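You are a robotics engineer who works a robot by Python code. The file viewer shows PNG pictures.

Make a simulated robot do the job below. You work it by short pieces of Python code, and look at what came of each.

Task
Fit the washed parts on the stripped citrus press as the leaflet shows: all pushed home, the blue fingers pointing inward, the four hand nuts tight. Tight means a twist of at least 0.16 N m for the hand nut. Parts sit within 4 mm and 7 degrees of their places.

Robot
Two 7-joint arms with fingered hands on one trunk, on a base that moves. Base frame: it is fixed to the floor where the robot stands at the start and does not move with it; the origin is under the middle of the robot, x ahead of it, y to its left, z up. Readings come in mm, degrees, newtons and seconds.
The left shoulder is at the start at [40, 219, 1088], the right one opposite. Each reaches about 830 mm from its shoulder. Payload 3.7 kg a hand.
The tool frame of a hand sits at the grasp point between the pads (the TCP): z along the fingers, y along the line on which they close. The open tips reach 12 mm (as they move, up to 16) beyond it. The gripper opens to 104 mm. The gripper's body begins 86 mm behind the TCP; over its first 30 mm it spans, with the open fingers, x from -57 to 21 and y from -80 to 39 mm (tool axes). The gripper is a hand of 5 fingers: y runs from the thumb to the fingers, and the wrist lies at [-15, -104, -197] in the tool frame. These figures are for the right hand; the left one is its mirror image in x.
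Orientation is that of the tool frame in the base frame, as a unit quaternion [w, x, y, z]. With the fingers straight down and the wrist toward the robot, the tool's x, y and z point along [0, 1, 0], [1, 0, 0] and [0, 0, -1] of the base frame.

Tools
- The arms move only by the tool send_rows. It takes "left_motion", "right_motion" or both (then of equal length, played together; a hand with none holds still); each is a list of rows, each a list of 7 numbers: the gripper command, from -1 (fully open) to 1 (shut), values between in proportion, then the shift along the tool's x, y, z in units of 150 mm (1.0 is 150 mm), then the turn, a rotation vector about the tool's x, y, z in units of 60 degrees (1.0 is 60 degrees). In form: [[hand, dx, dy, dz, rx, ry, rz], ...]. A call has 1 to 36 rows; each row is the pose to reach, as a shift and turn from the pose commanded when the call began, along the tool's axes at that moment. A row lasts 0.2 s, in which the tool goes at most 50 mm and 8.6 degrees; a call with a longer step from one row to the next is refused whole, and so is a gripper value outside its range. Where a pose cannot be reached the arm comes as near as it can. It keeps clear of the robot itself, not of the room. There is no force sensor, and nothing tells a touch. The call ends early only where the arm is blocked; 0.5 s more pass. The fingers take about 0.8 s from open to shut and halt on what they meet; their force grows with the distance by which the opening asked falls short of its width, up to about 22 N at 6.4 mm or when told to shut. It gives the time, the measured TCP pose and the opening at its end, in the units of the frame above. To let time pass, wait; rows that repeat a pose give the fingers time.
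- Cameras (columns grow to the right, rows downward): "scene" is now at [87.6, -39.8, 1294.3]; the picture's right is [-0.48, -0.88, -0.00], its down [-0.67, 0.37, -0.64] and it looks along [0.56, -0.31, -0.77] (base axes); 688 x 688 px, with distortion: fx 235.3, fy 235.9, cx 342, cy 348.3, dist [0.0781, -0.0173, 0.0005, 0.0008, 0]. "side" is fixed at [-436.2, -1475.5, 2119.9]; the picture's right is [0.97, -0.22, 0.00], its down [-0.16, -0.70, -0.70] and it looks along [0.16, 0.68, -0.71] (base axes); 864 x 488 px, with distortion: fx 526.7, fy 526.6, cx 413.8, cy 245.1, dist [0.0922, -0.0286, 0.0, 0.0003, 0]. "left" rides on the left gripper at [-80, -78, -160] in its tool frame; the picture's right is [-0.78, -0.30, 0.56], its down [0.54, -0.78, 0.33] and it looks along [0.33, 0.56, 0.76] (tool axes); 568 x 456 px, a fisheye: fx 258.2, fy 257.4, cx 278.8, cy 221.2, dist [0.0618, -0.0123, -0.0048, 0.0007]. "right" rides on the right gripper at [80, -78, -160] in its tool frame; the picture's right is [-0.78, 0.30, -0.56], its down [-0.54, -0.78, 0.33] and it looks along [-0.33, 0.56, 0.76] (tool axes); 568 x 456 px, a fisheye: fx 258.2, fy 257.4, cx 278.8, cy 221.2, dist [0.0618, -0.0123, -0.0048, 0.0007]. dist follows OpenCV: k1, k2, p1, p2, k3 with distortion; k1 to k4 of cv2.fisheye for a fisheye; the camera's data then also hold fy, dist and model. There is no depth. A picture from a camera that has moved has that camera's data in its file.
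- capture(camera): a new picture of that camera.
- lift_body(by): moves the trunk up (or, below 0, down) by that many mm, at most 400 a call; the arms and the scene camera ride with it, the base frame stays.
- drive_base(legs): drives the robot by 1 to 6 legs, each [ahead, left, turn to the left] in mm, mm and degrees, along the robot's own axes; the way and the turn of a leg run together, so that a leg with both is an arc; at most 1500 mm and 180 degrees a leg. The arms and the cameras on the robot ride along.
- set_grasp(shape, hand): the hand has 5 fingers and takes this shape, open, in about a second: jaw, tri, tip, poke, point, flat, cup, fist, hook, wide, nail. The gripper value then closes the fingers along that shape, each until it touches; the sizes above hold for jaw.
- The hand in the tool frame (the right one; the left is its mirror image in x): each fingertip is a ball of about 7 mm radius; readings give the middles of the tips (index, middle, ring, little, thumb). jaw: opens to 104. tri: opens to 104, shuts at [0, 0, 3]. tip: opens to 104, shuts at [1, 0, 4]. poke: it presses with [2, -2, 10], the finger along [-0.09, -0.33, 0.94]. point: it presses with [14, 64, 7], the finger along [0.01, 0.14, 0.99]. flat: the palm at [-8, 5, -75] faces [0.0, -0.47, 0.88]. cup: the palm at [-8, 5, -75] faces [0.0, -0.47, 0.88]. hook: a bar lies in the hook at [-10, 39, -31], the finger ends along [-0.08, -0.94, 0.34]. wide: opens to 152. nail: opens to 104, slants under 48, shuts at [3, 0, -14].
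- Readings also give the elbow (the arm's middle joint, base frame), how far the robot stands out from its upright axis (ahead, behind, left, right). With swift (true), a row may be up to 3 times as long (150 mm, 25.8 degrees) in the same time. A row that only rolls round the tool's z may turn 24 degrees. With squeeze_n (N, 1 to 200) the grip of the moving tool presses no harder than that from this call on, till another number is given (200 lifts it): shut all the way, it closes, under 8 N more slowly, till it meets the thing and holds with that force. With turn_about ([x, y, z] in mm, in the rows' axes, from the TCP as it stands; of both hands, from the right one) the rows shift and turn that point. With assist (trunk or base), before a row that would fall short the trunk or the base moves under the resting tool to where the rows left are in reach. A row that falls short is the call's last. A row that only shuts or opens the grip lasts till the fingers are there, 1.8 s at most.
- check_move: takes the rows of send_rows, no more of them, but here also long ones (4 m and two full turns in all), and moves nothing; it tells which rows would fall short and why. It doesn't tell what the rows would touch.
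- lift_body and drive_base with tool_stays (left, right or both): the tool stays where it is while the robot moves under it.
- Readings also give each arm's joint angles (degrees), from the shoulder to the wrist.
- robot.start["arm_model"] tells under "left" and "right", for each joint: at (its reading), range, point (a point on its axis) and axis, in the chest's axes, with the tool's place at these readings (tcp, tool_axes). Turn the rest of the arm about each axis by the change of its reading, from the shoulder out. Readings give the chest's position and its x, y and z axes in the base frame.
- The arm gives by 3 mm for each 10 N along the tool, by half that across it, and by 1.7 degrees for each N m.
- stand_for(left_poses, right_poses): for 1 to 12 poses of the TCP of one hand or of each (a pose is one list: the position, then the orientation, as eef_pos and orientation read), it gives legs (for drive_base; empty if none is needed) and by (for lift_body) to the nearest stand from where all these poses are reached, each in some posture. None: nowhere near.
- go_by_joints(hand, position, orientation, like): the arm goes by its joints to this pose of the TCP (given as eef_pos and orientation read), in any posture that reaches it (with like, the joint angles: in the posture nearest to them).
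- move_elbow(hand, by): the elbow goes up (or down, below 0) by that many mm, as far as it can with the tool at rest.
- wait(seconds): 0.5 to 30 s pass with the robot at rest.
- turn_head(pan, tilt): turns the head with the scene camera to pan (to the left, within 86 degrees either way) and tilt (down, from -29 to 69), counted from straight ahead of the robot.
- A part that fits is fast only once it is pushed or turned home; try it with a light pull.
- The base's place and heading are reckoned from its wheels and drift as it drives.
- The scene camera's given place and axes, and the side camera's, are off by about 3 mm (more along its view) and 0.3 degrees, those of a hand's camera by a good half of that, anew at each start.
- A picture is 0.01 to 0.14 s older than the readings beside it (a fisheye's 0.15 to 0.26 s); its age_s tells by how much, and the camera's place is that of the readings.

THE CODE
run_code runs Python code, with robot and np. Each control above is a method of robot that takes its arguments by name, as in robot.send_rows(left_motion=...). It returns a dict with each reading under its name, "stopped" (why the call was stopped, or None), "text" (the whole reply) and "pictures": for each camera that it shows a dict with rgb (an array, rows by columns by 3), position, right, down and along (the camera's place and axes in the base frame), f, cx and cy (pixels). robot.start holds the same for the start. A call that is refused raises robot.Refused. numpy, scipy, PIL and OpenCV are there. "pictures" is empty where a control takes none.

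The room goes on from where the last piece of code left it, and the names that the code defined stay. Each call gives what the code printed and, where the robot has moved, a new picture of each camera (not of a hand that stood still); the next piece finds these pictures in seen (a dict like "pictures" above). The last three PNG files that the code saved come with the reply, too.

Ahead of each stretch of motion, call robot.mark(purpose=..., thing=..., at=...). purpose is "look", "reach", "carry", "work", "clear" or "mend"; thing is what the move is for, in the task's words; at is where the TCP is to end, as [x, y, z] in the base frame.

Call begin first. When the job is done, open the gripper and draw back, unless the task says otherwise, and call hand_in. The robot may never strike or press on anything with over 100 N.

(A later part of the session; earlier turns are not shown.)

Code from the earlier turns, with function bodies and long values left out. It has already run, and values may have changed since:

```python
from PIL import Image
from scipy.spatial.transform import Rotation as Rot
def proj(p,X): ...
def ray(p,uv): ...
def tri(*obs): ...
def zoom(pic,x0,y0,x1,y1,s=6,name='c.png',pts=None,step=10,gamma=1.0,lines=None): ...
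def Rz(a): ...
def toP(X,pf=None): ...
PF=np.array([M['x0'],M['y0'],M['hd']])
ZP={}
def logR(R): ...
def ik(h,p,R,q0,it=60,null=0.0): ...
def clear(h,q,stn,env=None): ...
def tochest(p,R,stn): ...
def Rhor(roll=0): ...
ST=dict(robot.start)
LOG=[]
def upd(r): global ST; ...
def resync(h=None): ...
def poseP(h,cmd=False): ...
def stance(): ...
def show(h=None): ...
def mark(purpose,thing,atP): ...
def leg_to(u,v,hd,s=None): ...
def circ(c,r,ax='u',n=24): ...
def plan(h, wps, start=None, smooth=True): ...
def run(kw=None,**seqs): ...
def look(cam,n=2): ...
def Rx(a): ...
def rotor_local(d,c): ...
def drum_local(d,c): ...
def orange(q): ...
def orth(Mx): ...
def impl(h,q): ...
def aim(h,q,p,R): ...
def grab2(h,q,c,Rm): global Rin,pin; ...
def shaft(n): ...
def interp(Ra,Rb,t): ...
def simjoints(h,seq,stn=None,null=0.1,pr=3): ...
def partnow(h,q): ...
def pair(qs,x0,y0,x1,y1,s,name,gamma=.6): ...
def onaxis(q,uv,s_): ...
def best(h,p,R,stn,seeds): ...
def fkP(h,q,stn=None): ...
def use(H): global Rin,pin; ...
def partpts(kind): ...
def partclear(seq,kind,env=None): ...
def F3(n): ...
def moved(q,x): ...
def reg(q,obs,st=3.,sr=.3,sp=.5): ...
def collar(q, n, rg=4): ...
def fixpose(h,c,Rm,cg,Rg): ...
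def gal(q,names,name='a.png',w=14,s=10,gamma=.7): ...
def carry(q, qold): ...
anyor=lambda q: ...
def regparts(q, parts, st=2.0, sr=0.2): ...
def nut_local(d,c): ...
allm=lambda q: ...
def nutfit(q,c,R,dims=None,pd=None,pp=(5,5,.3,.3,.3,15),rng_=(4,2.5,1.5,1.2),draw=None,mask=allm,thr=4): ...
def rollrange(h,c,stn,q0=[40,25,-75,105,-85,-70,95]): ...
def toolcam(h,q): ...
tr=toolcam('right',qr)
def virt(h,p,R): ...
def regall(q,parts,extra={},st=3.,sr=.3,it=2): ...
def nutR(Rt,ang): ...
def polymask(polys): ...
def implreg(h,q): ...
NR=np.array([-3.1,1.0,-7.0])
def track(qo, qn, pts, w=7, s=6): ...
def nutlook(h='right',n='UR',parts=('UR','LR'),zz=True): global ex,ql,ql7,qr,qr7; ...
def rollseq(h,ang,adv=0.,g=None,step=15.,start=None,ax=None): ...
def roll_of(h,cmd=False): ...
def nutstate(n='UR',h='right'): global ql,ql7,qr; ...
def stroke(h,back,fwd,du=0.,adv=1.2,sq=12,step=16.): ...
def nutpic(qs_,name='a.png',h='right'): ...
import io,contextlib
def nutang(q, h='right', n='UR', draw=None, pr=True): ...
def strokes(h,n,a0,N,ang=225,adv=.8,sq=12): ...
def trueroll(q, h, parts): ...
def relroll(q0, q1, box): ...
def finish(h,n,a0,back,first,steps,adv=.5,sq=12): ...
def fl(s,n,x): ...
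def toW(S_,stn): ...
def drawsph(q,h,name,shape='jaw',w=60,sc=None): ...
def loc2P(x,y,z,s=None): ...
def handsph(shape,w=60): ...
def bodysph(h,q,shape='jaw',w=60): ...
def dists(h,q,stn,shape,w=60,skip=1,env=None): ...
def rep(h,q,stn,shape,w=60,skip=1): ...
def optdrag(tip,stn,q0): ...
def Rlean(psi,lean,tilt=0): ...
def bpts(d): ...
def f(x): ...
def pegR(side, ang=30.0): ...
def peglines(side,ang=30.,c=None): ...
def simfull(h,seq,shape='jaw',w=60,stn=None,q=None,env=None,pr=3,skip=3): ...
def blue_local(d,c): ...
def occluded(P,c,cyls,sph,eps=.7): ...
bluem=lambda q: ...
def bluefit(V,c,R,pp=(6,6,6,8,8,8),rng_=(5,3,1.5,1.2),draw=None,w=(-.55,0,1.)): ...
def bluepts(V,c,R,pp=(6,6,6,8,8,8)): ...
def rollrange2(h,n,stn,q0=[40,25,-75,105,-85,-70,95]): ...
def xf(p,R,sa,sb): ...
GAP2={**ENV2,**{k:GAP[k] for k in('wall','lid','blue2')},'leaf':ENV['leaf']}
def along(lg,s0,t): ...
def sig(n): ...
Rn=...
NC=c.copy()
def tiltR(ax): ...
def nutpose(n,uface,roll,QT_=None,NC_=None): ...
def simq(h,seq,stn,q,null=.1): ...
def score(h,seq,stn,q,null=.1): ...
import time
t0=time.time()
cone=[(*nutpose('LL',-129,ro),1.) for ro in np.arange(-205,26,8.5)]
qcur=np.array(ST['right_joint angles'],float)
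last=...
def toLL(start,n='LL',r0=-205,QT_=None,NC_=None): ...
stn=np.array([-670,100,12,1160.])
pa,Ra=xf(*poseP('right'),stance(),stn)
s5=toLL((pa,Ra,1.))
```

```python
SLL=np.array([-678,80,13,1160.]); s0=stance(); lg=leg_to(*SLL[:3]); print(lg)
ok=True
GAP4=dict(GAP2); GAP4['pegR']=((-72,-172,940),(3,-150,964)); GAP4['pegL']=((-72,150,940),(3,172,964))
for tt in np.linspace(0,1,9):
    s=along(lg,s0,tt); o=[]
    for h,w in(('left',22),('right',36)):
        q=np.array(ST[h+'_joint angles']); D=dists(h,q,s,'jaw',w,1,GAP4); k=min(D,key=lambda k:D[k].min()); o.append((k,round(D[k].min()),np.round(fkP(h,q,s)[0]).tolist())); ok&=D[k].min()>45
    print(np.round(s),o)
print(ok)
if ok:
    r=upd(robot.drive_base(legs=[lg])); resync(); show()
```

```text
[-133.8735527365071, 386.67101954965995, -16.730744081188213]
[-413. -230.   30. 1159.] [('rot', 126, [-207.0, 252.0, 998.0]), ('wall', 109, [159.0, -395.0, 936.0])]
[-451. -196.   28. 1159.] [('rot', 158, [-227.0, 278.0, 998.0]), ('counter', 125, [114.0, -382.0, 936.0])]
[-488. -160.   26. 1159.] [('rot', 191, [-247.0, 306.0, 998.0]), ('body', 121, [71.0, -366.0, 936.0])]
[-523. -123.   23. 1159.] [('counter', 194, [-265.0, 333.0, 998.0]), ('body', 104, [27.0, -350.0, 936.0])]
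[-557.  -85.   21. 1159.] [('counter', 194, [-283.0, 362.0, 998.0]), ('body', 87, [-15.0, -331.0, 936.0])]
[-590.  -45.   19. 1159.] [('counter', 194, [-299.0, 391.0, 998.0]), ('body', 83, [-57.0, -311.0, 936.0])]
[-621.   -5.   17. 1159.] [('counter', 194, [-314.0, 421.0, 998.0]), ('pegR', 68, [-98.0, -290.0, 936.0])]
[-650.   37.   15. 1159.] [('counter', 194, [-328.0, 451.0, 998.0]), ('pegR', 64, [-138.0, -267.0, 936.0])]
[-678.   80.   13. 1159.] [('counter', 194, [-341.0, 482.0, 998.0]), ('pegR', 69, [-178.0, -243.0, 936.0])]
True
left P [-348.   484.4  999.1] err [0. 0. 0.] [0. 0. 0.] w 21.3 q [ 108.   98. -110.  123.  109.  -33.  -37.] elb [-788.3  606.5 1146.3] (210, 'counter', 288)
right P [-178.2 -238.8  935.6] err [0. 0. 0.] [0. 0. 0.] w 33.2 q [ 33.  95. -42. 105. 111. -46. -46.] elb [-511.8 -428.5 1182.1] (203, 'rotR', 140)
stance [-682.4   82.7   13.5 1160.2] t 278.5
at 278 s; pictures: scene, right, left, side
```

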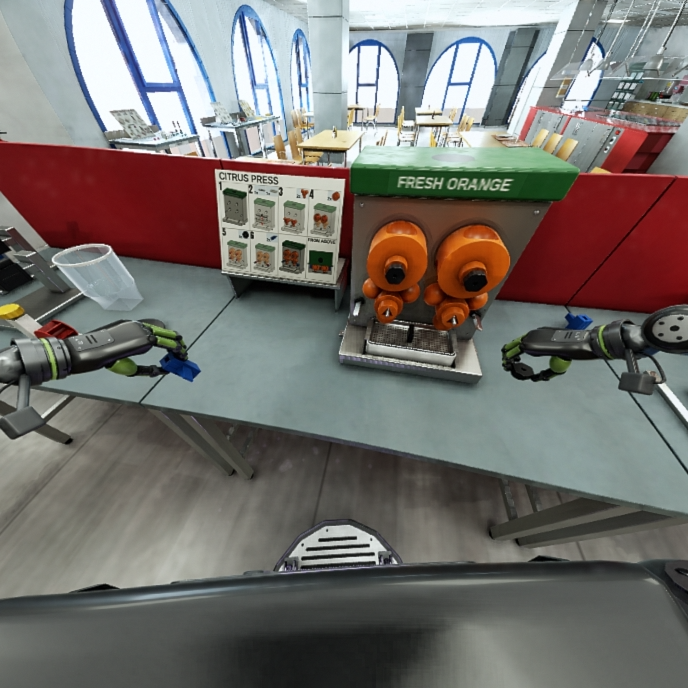

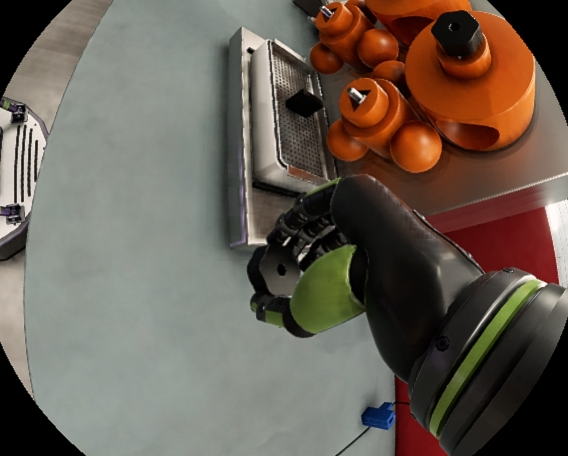

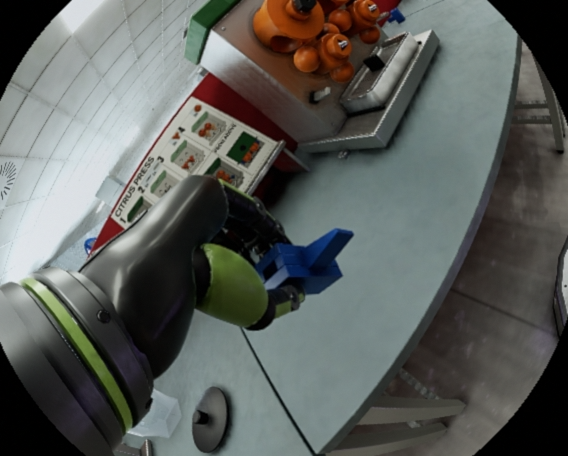

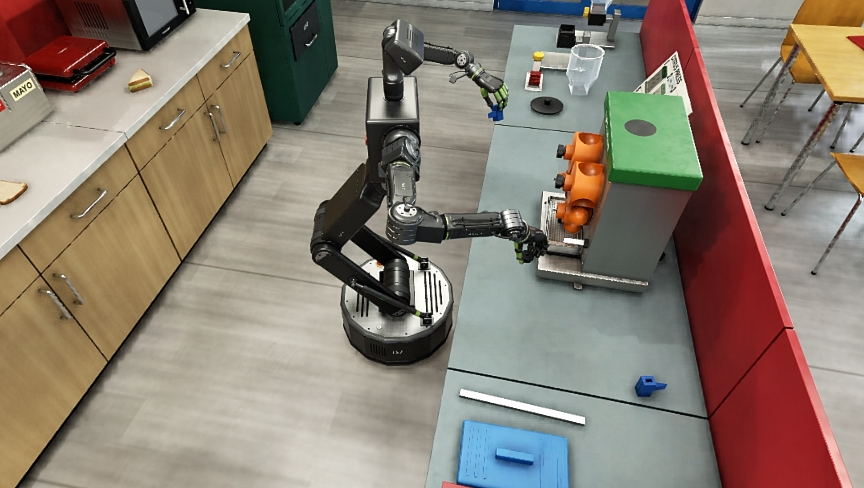

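```python
qr=look('right',3); ql=look('left',3); qs=look('scene',4)
qr2=regall(qr,['UR','LR','LL'],it=1); ql2=regall(ql,['UL','LL','LR'],it=1); qs2=regall(qs,['UL','UR','LL','LR'],it=1)
t=dict(tr); t['rgb']=qr['rgb']
c,Rn2,d_=nutfit(t,NC,Rn,pp=(3,3,.5,8,8,10),draw='a.png',thr=3)
zoom(qs,210,165,350,290,7,'b.png',step=50)
gal(qr2,['LLt','LRt','pegRt'],'c.png')
```

```text
reg [1.  2.5 0.2] [-0.05, -0.04, 0.09] res [[-0.2, 0.0], [0.2, -0.0], [-0.1, -0.0]]
reg [-0.1  2.8 -0.1] [0.02, 0.05, 0.07] res [[-0.4, -0.1], [0.1, 0.2], [0.2, -0.1]]
reg [-1.   1.9  1.8] [0.04, 0.03, 0.12] res [[-0.0, -0.4], [-0.0, -0.3], [-0.1, 0.5], [0.1, 0.4]]
part c [-3.4  2.1 -6.3] axis [-0.176, 0.051, -0.983] x [-0.109, 0.992, 0.071] dims [20.2  1.  -0.  14.   4.4] n 110 med 0.32
  corner at 36.3
at 278 s; pictures: b.png, t.png, c.png
```

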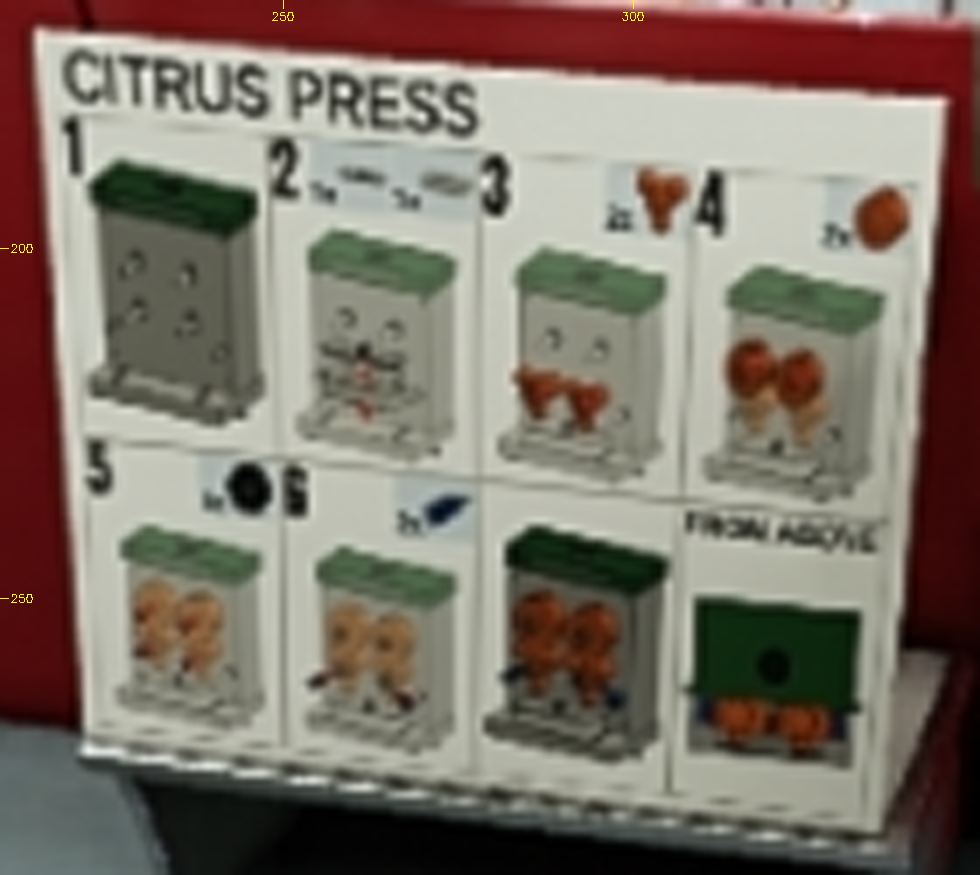

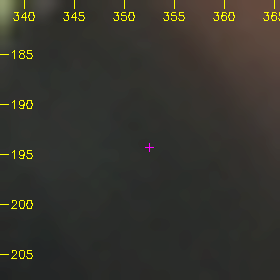

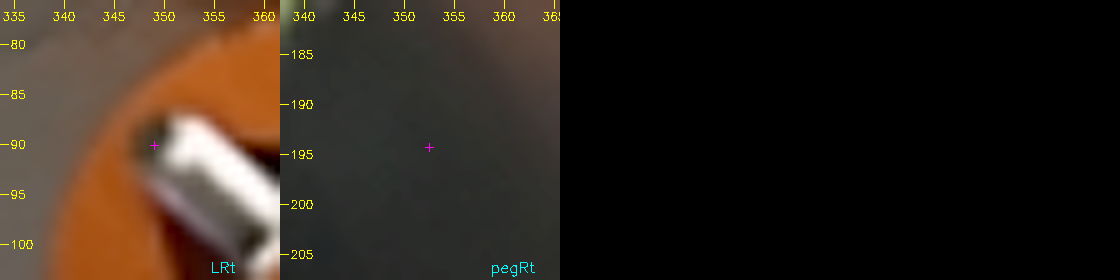

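```python
pi2,Ri2=implreg('right',qr2); cW=pi2+Ri2@c; RW=Ri2@Rn2
uv=proj(qs2,cW)[0]
def nutlines(c,R):
    tt=np.radians(np.arange(0,361,10)); r=20.2+1.05*np.cos(6*tt); P=np.stack([r*np.cos(tt),r*np.sin(tt),0*tt],1); H=np.stack([4.4*np.cos(tt),4.4*np.sin(tt),0*tt],1)
    return [P@R.T+c,(P-[0,0,14])@R.T+c,H@R.T+c]
qs=look('scene',6); qs2=carry(qs,qs2); qs2['x']=np.zeros(6)
zoom(qs2,uv[0]-25,uv[1]-25,uv[0]+25,uv[1]+25,16,'b.png',lines=nutlines(cW,RW),gamma=.5,step=5)
zoom(qs2,uv[0]-25,uv[1]-25,uv[0]+25,uv[1]+25,16,'c.png',gamma=.45,step=5)
zoom(t,235,230,325,315,9,'a.png',lines=nutlines(c,Rn2),gamma=.55)
```

```text
at 278 s; pictures: b.png, c.png, a.png
```

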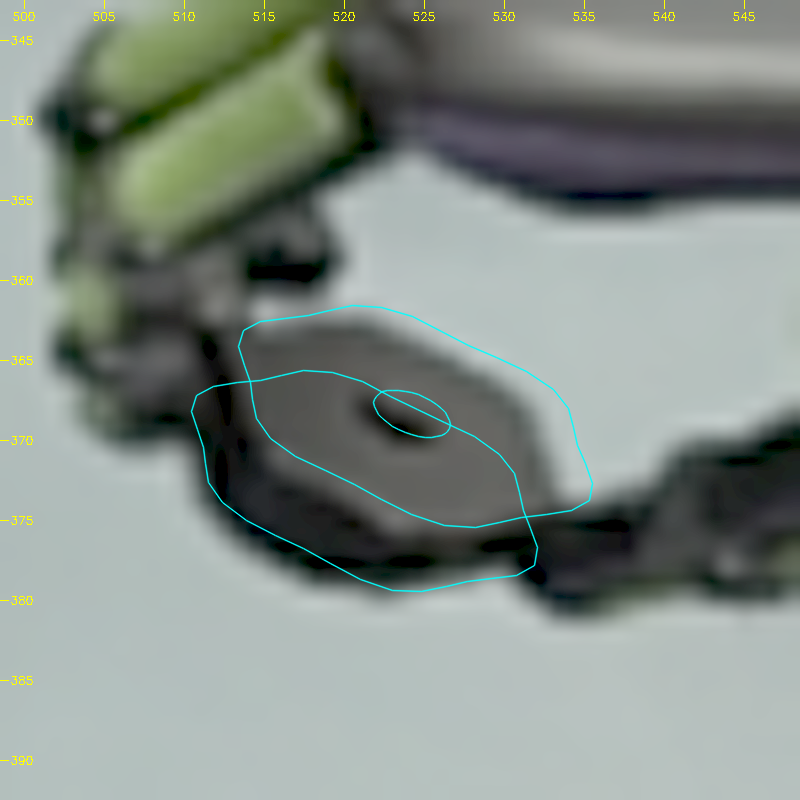

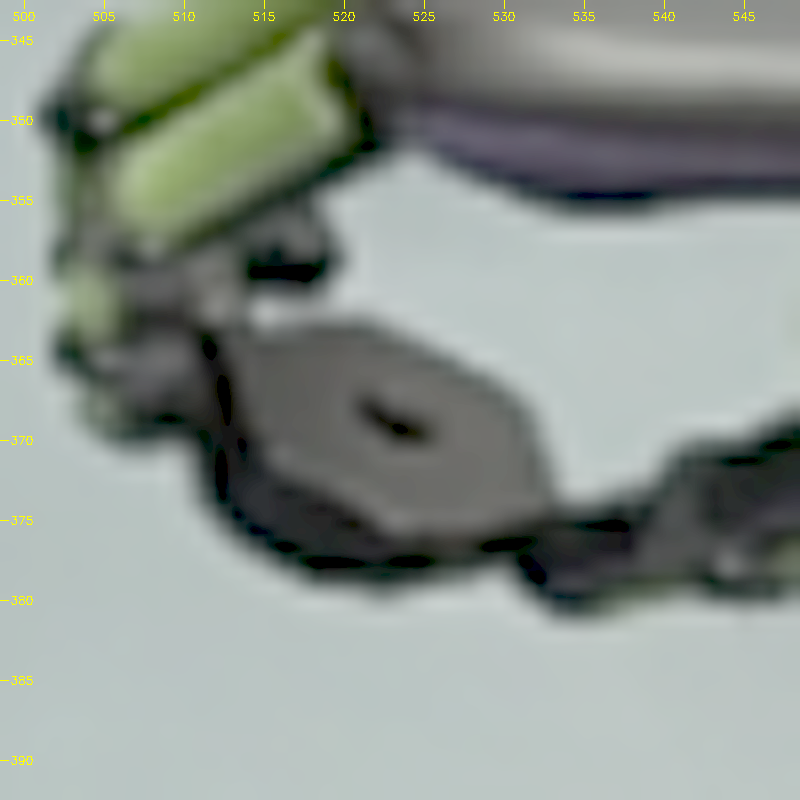

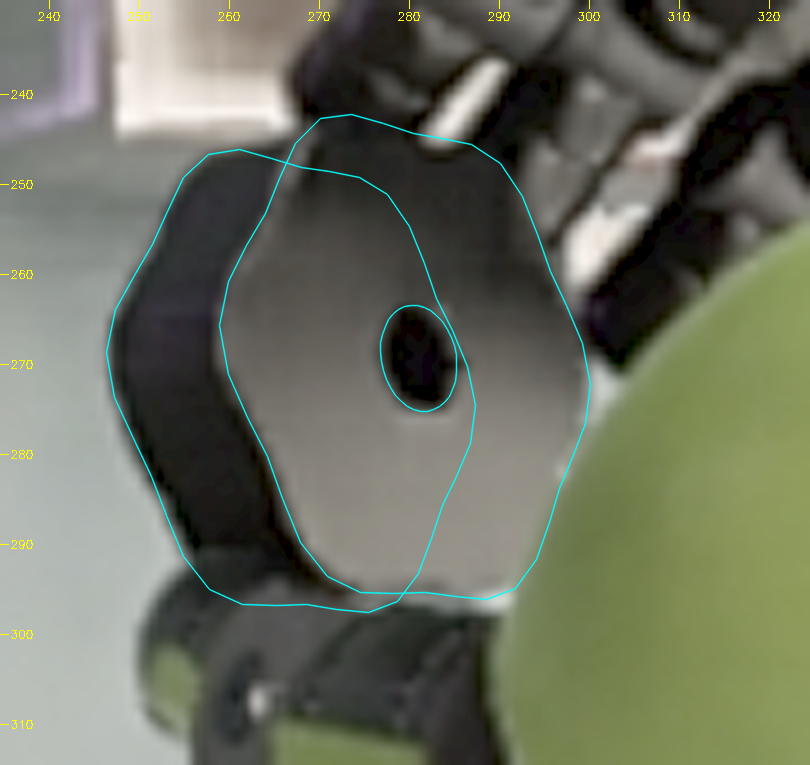

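```python
X,res=tri((qs2,(523.1,369.0)),(qr2,(281.0,269.0))); print(X,res,'in tool',Ri2.T@(X-pi2))
NAX=np.array([-.18,.025,-.983]); NAX/=np.linalg.norm(NAX); QT=tiltR(NAX); NC=np.array([-4.4,3.0,-4.5])
pe,Re=nutpose('LL',-155,-205); p0,R0=poseP('right',True); pe=pe-[1,2.5,0]
Rm=R0@Rot.from_rotvec(.72*logR(R0.T@Re)).as_matrix(); Rm1=R0@Rot.from_rotvec(.25*logR(R0.T@Re)).as_matrix()
s5=plan('right',[((-212,-150,958),Rm1,None,40),(pe+[-52,-70,0],Rm,None,40),(pe,Re,None,25)]); print(len(s5))
qe=simfull('right',s5,w=36,env=GAP4,pr=2)
cone=[(*nutpose('LL',-129,ro),1.) for ro in np.arange(-205,30,8.5)]
print(score('right',cone,stance(),qe))
```

```text
[-172.8 -237.6  939.5] [0.4, 1.2] in tool [-3.9  3.1 -3.5]
22
   0 [-185, -221, 940] [34, 93, -40, 110, 102, -50, -43] 0.0 chest 204 [('rot', 59, 47), ('pegR', 63, 46)]
   2 [-198, -186, 949] [37, 87, -35, 119, 87, -62, -39] 0.0 chest 206 [('LR', 41, 47), ('rot', 66, 45)]
   4 [-210, -151, 958] [43, 77, -36, 126, 76, -78, -39] 0.0 chest 208 [('LR', 43, 49), ('UR', 76, 19)]
   6 [-210, -119, 967] [53, 67, -44, 129, 69, -90, -43] 0.0 chest 196 [('LR', 47, 49), ('UR', 88, 19)]
   8 [-208, -88, 976] [64, 59, -56, 130, 64, -97, -47] 0.0 chest 183 [('LR', 55, 49), ('tub', 95, 48)]
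   10 [-206, -58, 985] [75, 53, -69, 131, 61, -101, -51] 0.0 chest 169 [('LR', 65, 52), ('LL', 85, 49)]
   12 [-205, -27, 994] [85, 46, -83, 130, 59, -103, -54] 0.0 chest 159 [('LR', 64, 52), ('LL', 74, 49)]
   14 [-201, 3, 1002] [95, 38, -95, 129, 59, -102, -59] 0.0 chest 153 [('LL', 68, 48), ('LR', 77, 52)]
   16 [-185, 27, 1004] [101, 32, -105, 126, 57, -99, -66] 0.0 chest 157 [('LL', 51, 52), ('UL', 77, 52)]
   18 [-168, 51, 1004] [104, 27, -112, 124, 53, -96, -76] 0.0 chest 150 [('LL', 28, 52), ('UL', 63, 52)]
   20 [-153, 71, 1004] [105, 24, -116, 121, 48, -94, -85] 0.0 chest 146 [('LL', 15, 50), ('UL', 59, 52)]
   21 [-151, 74, 1004] [105, 24, -116, 121, 48, -94, -87] 0.0 chest 145 [('LL', 13, 50), ('rot', 57, 50)]
({'q6': -33, 'ch': 59, 'mg': 17, 'e': np.float64(0.0), 'dq': 13}, array([ 21.6,   5.8, -47.1,  90.3, -99.8, -83.1, 110. ]))
at 278 s; pictures: none, as the robot has not moved
```

```python
mark('carry','hand nut 3',nutpose('LL',-129,-205)[0])
r=run(right=s5); show('right'); print(ST['right_fingertips'])
qr=look('right',4); ql=look('left',5); qs=look('scene',4)
Image.fromarray(qr['rgb']).save('a.png')
uv=proj(ql,shaft('LL')+[-130,0,0])[0]; zoom(ql,uv[0]-40,uv[1]-35,uv[0]+40,uv[1]+35,11,'b.png',gamma=.6,step=5)
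```

```text
right P [-148.1   73.5 1003.8] err [ 2.6 -0.4  0.3] [-0.2  0.2  0.3] w 34.5 q [ 100.   26. -110.  121.   45.  -98.  -91.] elb [-280.7 -172.2 1202.7] (150, 'drumR', 125)
stance [-680.2   82.9   13.5 1157.9] t 283.4
[[6.0, 23.7, 4.1], [-11.5, 23.9, 4.2], [-27.5, 19.5, -0.5], [-42.3, 21.6, -12.4], [0.1, -25.8, 2.8]]
at 283 s; pictures: scene, right, side, a.png, b.png
```

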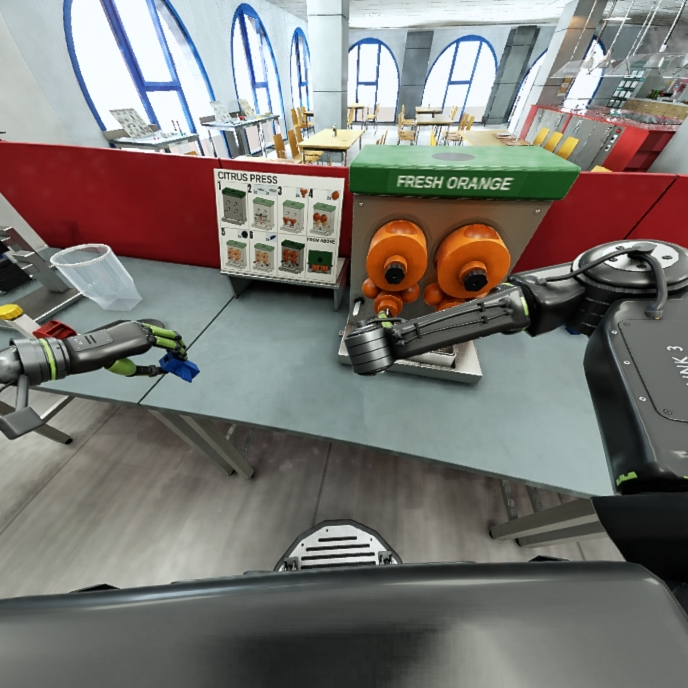

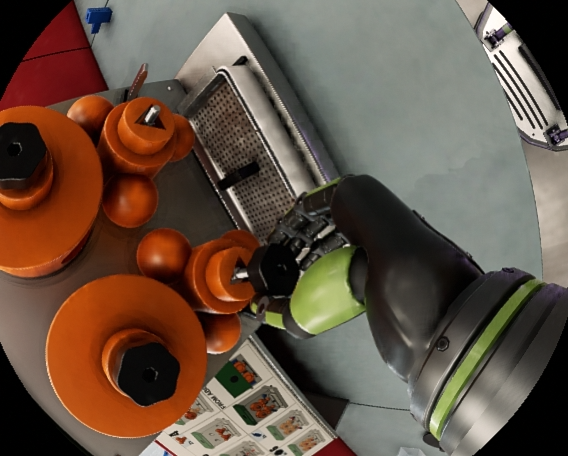

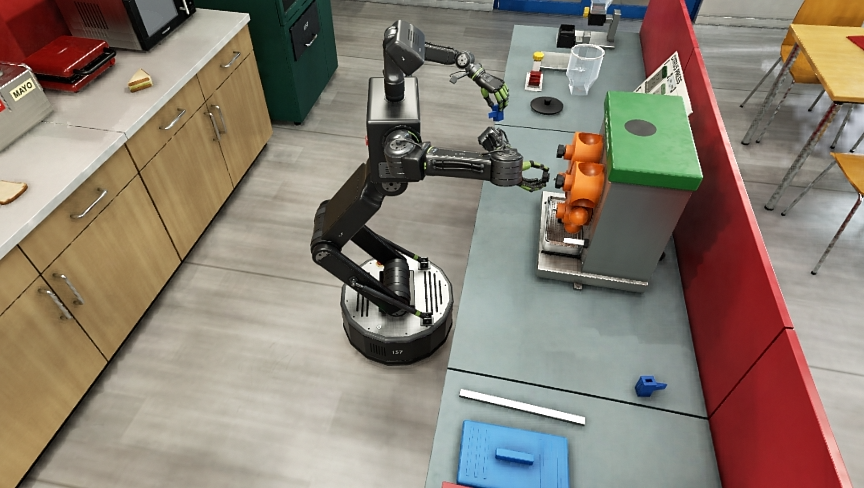

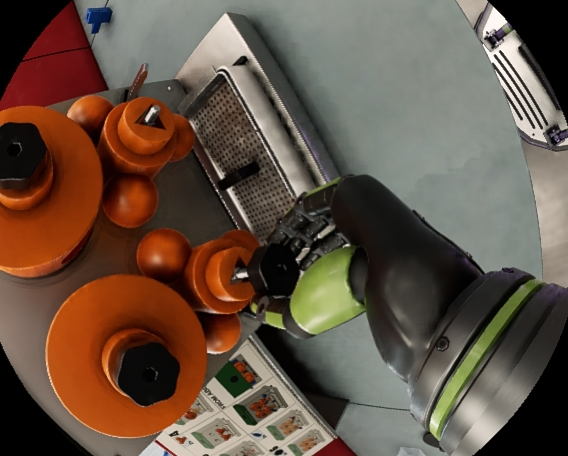

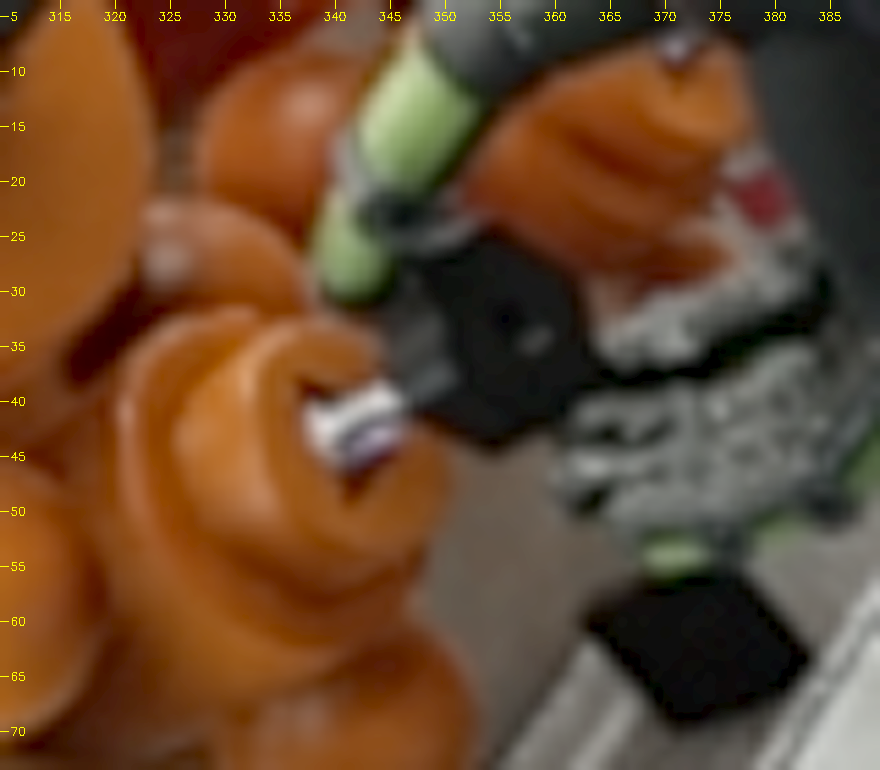

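```python
qr2=regall(qr,['UL','LR','LL','UR'],it=2); ql2=regall(ql,['UL','LL'],it=1)
t=dict(tr); t['rgb']=qr['rgb']
pi2,Ri2=implreg('right',qr2)
c,Rn3,d_=nutfit(t,NC,Rn,pp=(2,2,.3,6,6,10),draw='t.png',thr=2)
cW=pi2+Ri2@NC; RW=Ri2@Rn; print('nut',cW-shaft('LL'),'axis',np.round(Ri2@NAX,3).tolist(), 'fit',pi2+Ri2@c-shaft('LL'),np.round(Ri2@Rn3[:,2],3).tolist())
stud=[circ(shaft('LL')+[-118.2,0,0],4.3,'u',24),circ(shaft('LL')+[-103.5,0,0],20,'u',36),np.array([shaft('LL')+[-103,0,0],shaft('LL')+[-170,0,0]])]
zoom(qr2,200,230,320,320,8,'a.png',lines=nutlines(cW,RW)+stud,gamma=.5)
uv=proj(ql2,shaft('LL')+[-130,0,0])[0]; zoom(ql2,uv[0]-25,uv[1]-22,uv[0]+25,uv[1]+22,18,'b.png',gamma=.5,step=5,lines=nutlines(cW,RW)+stud)
zoom(ql2,uv[0]-25,uv[1]-22,uv[0]+25,uv[1]+22,18,'c.png',gamma=.45,step=5)
```

```text
reg [-0.8  4.1 -0.8] [0.88, -0.68, -0.0] res [[0.6, -0.2], [0.1, 1.4], [-0.2, 0.4], [-0.4, -2.9]]
reg [0.8 4.5 1.5] [0.82, -0.01, 0.2] res [[-0.3, 0.2], [0.0, 0.1], [0.2, -0.2], [0.2, -0.0]]
reg [-0.7  1.6 -0.4] [0.02, 0.07, 0.06] res [[-0.4, -0.2], [0.4, 0.3]]
part c [-3.8  2.4 -5.7] axis [-0.226, 0.034, -0.974] x [-0.093, 0.994, 0.057] dims [20.2  1.   0.  14.   4.4] n 112 med 0.29
  corner at 35.3
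nut [-153.8    1.9    2. ] axis [-1.0, -0.006, -0.0] fit [-154.8    1.4    2.9] [-0.999, 0.033, -0.028]
at 283 s; pictures: a.png, b.png, c.png
```

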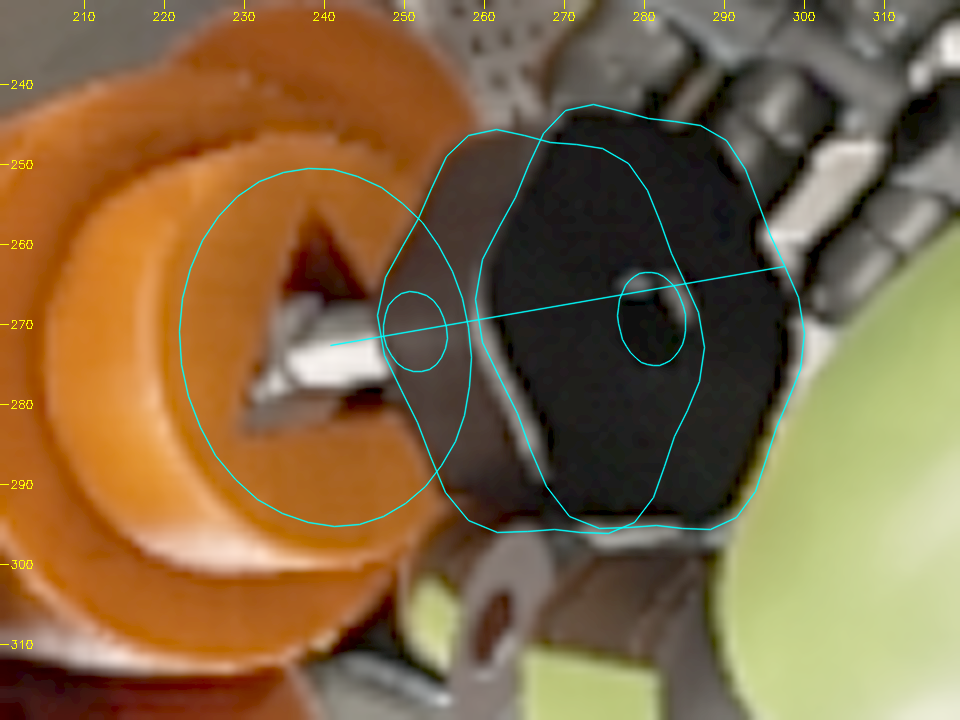

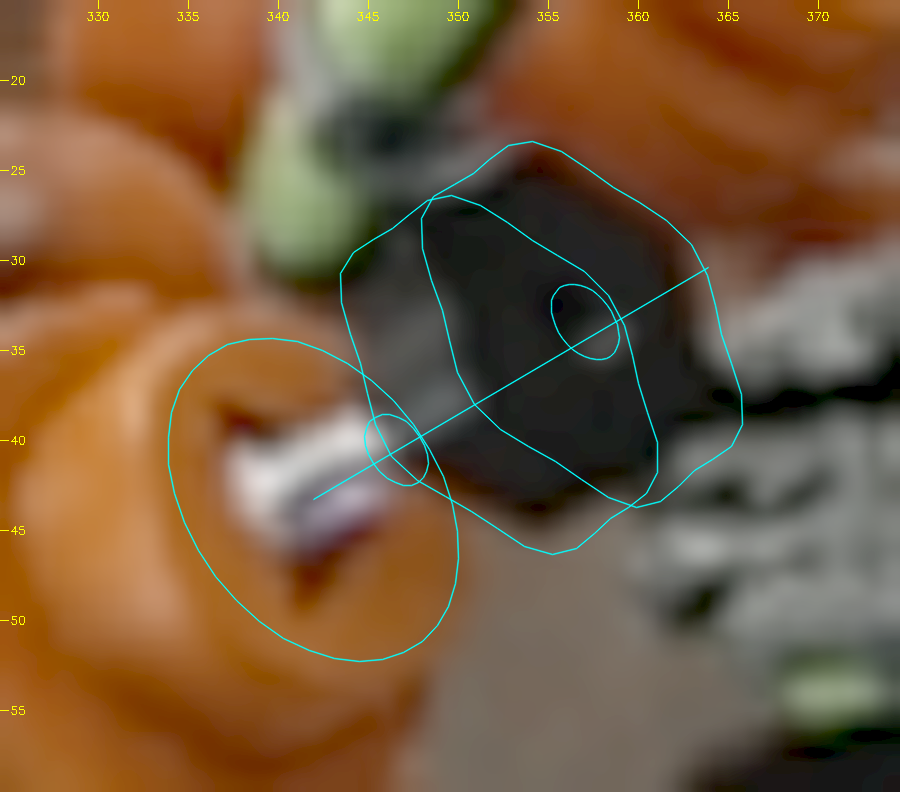

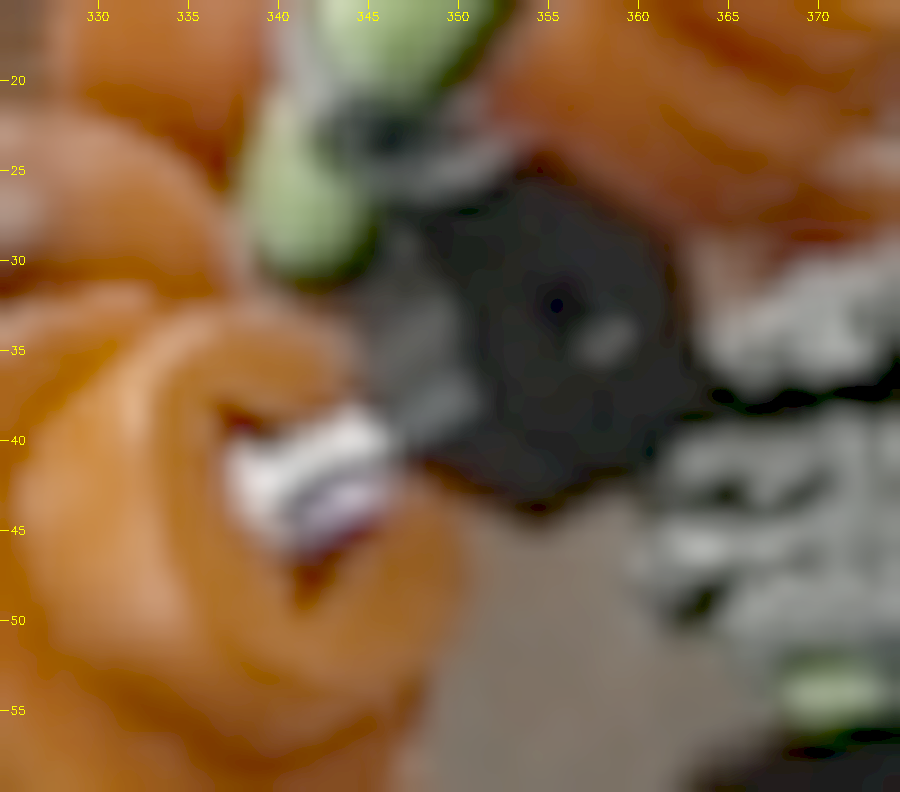

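```python
def nutnow(n='LL',parts=('UL','LR','LL','UR'),pic=True,qold=None):
    q=look('right',4); q0=q if qold is None else carry(q,qold)
    with contextlib.redirect_stdout(io.StringIO()):
        obs=regparts(q0,parts); q2=reg(q,obs)
        t=dict(tr); t['rgb']=q['rgb']; c,R_,_=nutfit(t,NC,Rn,pp=(2,2,.05,4,4,10),thr=2)
    pi2,Ri2=implreg('right',q2); hub=onz_u(q2,obs[tuple(shaft(n)+[-103,0,0])],-103)-shaft(n)
    print('reg',q2['x'][:3],np.round(q2['x'][3:],2).tolist(),'hub res',hub[1:],'nut',pi2+Ri2@NC-shaft(n),'axis',np.round(Ri2@NAX,3).tolist(),'| fit in tool',c,np.round(R_[:,2],3).tolist())
    if pic: zoom(q2,200,230,320,320,8,'a.png',lines=nutlines(pi2+Ri2@NC,Ri2@Rn)+[circ(shaft(n)+[-103.5,0,0],22,'u',36),np.array([shaft(n)+[-103,0,0],shaft(n)+[-170,0,0]])],gamma=.5)
    return q2,pi2+Ri2@NC-shaft(n)
def onz_u(q,uv,u):
    d=ray(q,uv); return q['position']+d*((u-q['position'][0])/d[0])
p,R=poseP('right',True); p1=p+[9.5,-1.9,-2.0]
r=run(right=plan('right',[(p+[3,-1.9,-2.0],None,None,5),(p1,None,None,4)],smooth=False)); show('right')
qr2,off=nutnow(qold=qr2)
```

```text
right P [-138.2   71.  1000.8] err [ 3.1 -1.  -0.7] [-0.2  0.1  0.1] w 34.5 q [ 100.   26. -111.  120.   44.  -97.  -92.] elb [-276.9 -175.2 1202. ] (151, 'drumR', 126)
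stance [-680.    83.1   13.5 1157.9] t 284.2
reg [-0.7  4.1  1.4] [0.35, -0.04, 0.48] hub res [0.1 0.4] nut [-146.4    0.1   -0.5] axis [-1.0, -0.012, 0.001] | fit in tool [-4.3  2.8 -4.5] [-0.22, 0.017, -0.975]
at 284 s; pictures: scene, right, side, a.png
```

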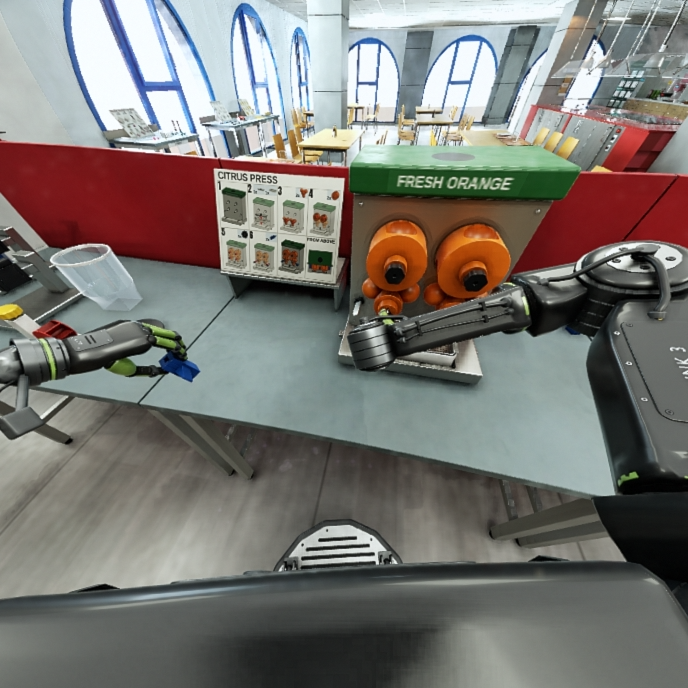

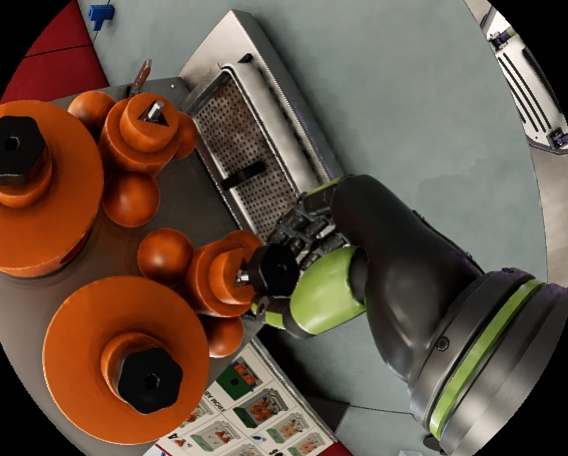

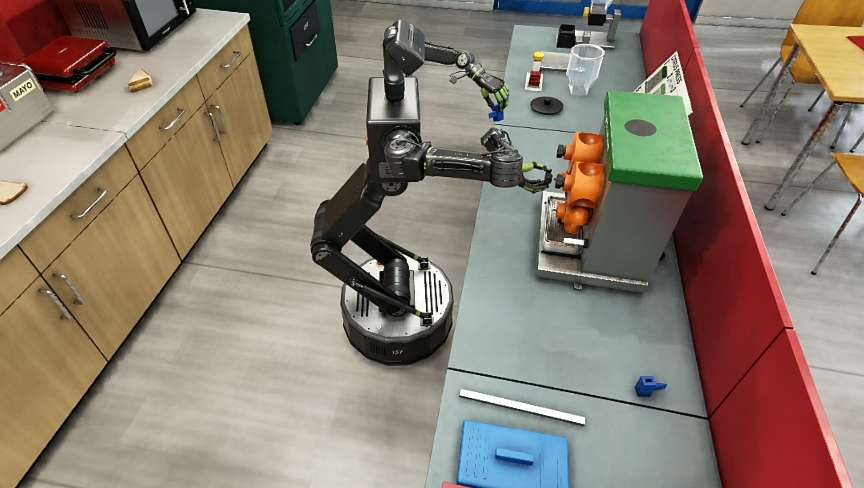

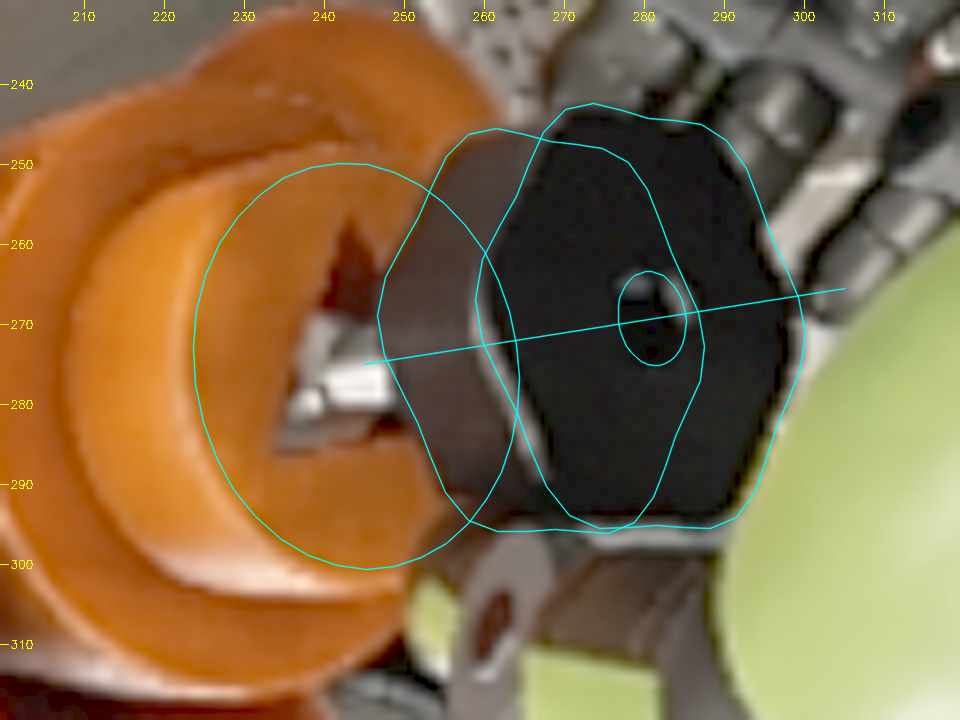

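```python
p,R=poseP('right',True); p1=p+[16.5,0,.3]
r=run(right=plan('right',[(p1,None,None,2.7)],smooth=False)); show('right'); print(ST['right_fingertips'])
qr2,off=nutnow(qold=qr2)
ql=look('left',5); ql2=carry(ql,ql2) if 'x' in ql2 else ql
pi2,Ri2=implreg('right',qr2)
uv=proj(ql2,shaft('LL')+[-120,0,0])[0]; zoom(ql2,uv[0]-25,uv[1]-22,uv[0]+25,uv[1]+22,18,'b.png',gamma=.5,step=5,lines=nutlines(pi2+Ri2@NC,Ri2@Rn)+stud[1:])
```

```text
right P [-123.    71.9 1001. ] err [ 1.8 -0.1 -0.8] [-0.1 -0.   0.3] w 33.6 q [ 100.   27. -111.  117.   44.  -94.  -94.] elb [-283.  -179.6 1199.4] (151, 'shL', 116)
stance [-680.4   83.4   13.5 1157.9] t 286.2
[[6.0, 23.7, 4.1], [-11.5, 23.9, 4.2], [-27.5, 19.5, -0.5], [-42.3, 21.6, -12.4], [0.1, -25.8, 2.8]]
reg [1.4 4.9 2.2] [0.3, -0.09, 0.58] hub res [0.3 0.5] nut [-128.6    0.5   -0.5] axis [-1.0, -0.015, -0.003] | fit in tool [-4.1  2.5 -4.5] [-0.213, -0.008, -0.977]
at 286 s; pictures: scene, right, side, a.png, b.png
```

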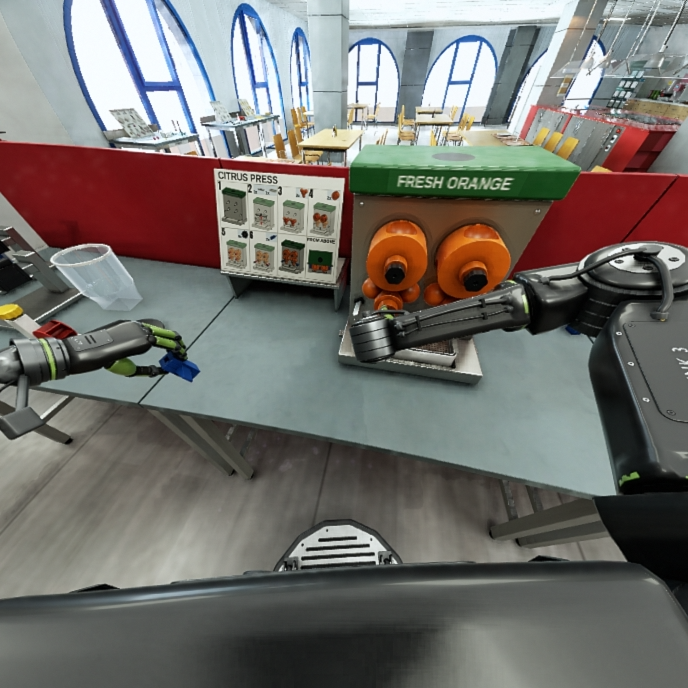

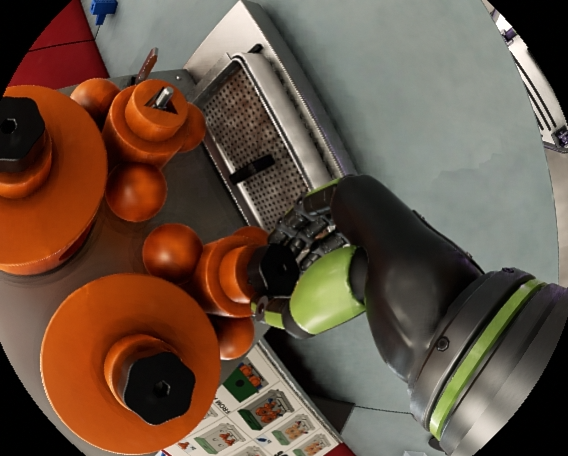

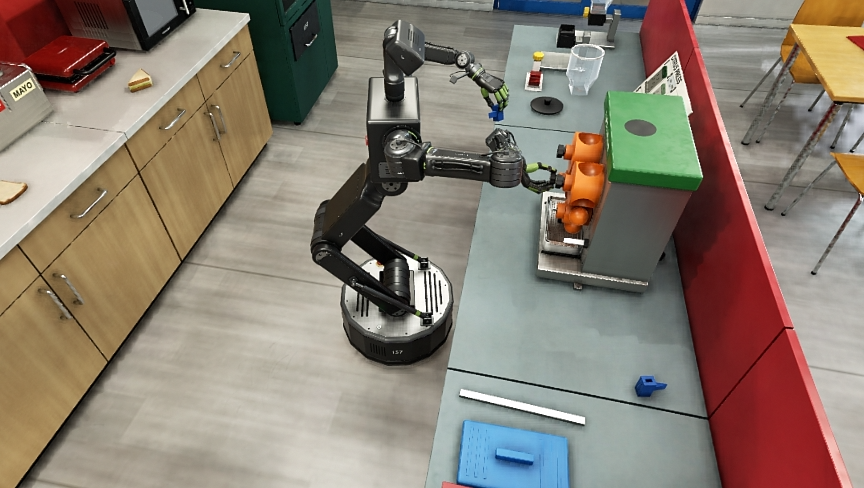

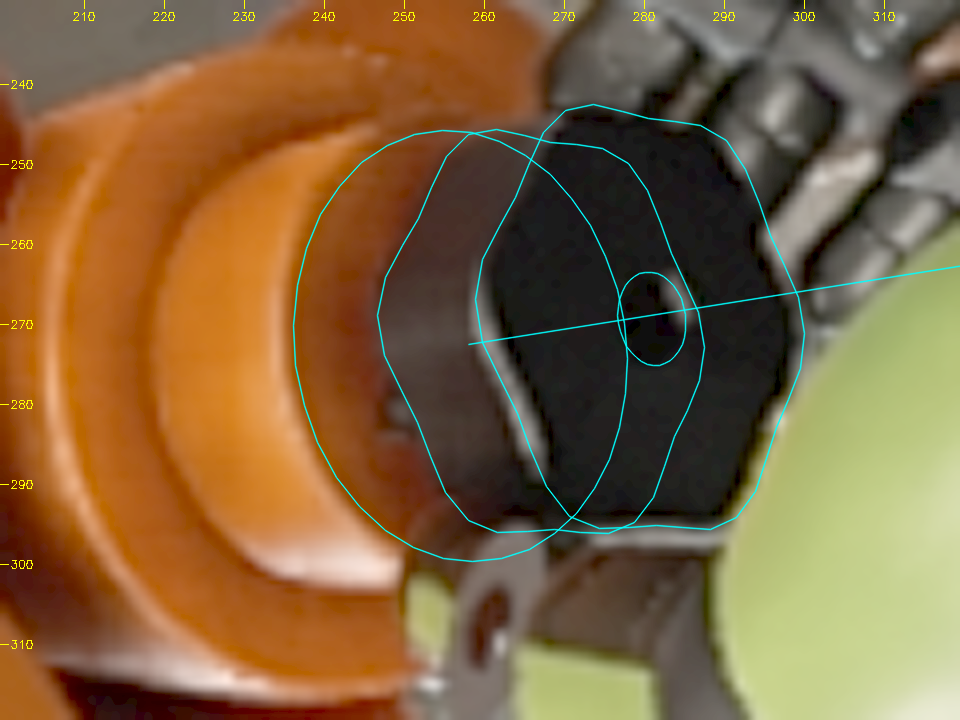

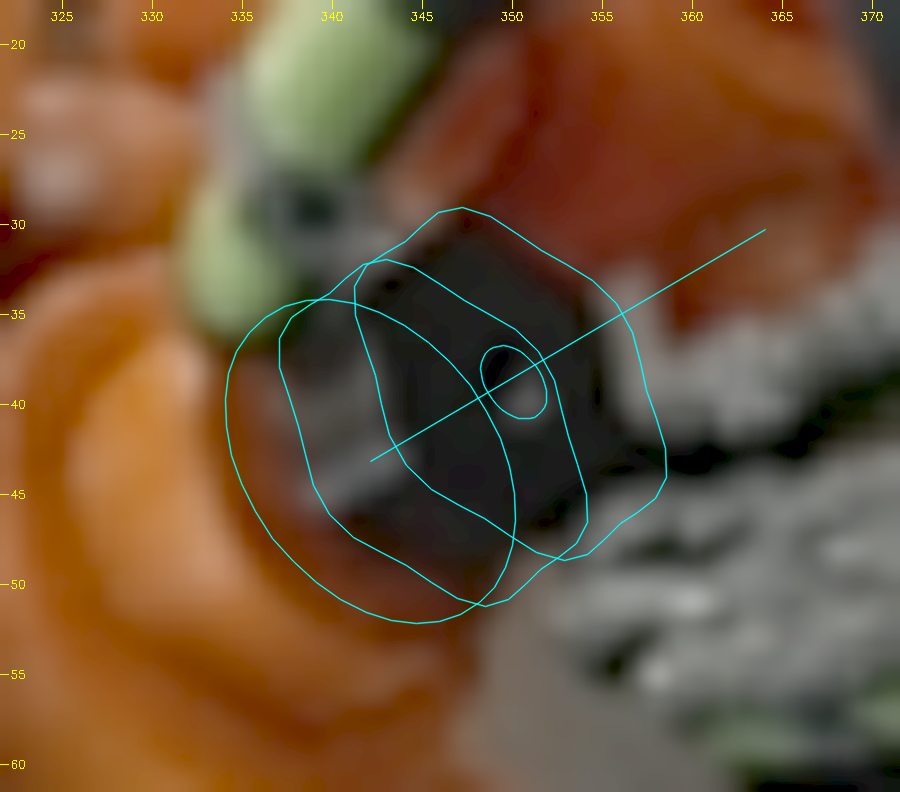

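```python
def coneseq(ang,adv,axp,pre=0.,step=8.3,h='right'):
    p,R=poseP(h,True); p=p+[pre,0,0]; A=p+R@np.array(axp); n=int(np.ceil(abs(ang)/step))+1; w=np.ones(n); w[0]=w[-1]=.5; t=np.cumsum(w)/w.sum()
    return ([(p,R,1.)] if pre else [])+[(A+[adv*s,0,0]+Rx(ang*s)@(p-A),Rx(ang*s)@R,1.) for s in t]
sc=coneseq(232,1.0,(-4.2,.5,-4.5),pre=1.5); print(len(sc),score('right',sc,stance(),np.array(ST['right_joint angles'],float)))
Q=Rhor(0).T@sc[-1][1]@QT; print('end roll',np.degrees(np.arctan2(Q[1,0],Q[0,0])))
mark('work','hand nut 3',sc[-1][0])
r=run({'squeeze_n':12},right=sc); show('right'); print(ST['right_fingertips'])
qr=look('right',4); zoom(qr,200,230,320,320,8,'a.png',gamma=.5); Image.fromarray(qr['rgb']).save('b.png')
```

```text
30 ({'q6': -32, 'ch': 51, 'mg': 17, 'e': np.float64(0.0), 'dq': 13}, array([ 20.9,   5.2, -45.5,  91.9, -99.6, -82.6, 110.6]))
end roll 27.000000000000046
right P [-122.    76.7 1001. ] err [ 0.2 -1.2 -0.2] [-0.2 -0.2 -0.3] w 34.0 q [ 28.  10. -56.  91. -92. -92. 110.] elb [-431.9 -127.3  886.2] (67, 'counter', 50)
stance [-680.7   83.    13.5 1158.9] t 292.7
[[5.0, 24.3, 4.4], [-11.5, 23.9, 4.2], [-27.5, 19.5, -0.5], [-42.3, 21.6, -12.4], [0.0, -24.8, 3.4]]
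at 293 s; pictures: scene, right, side, a.png, b.png
```

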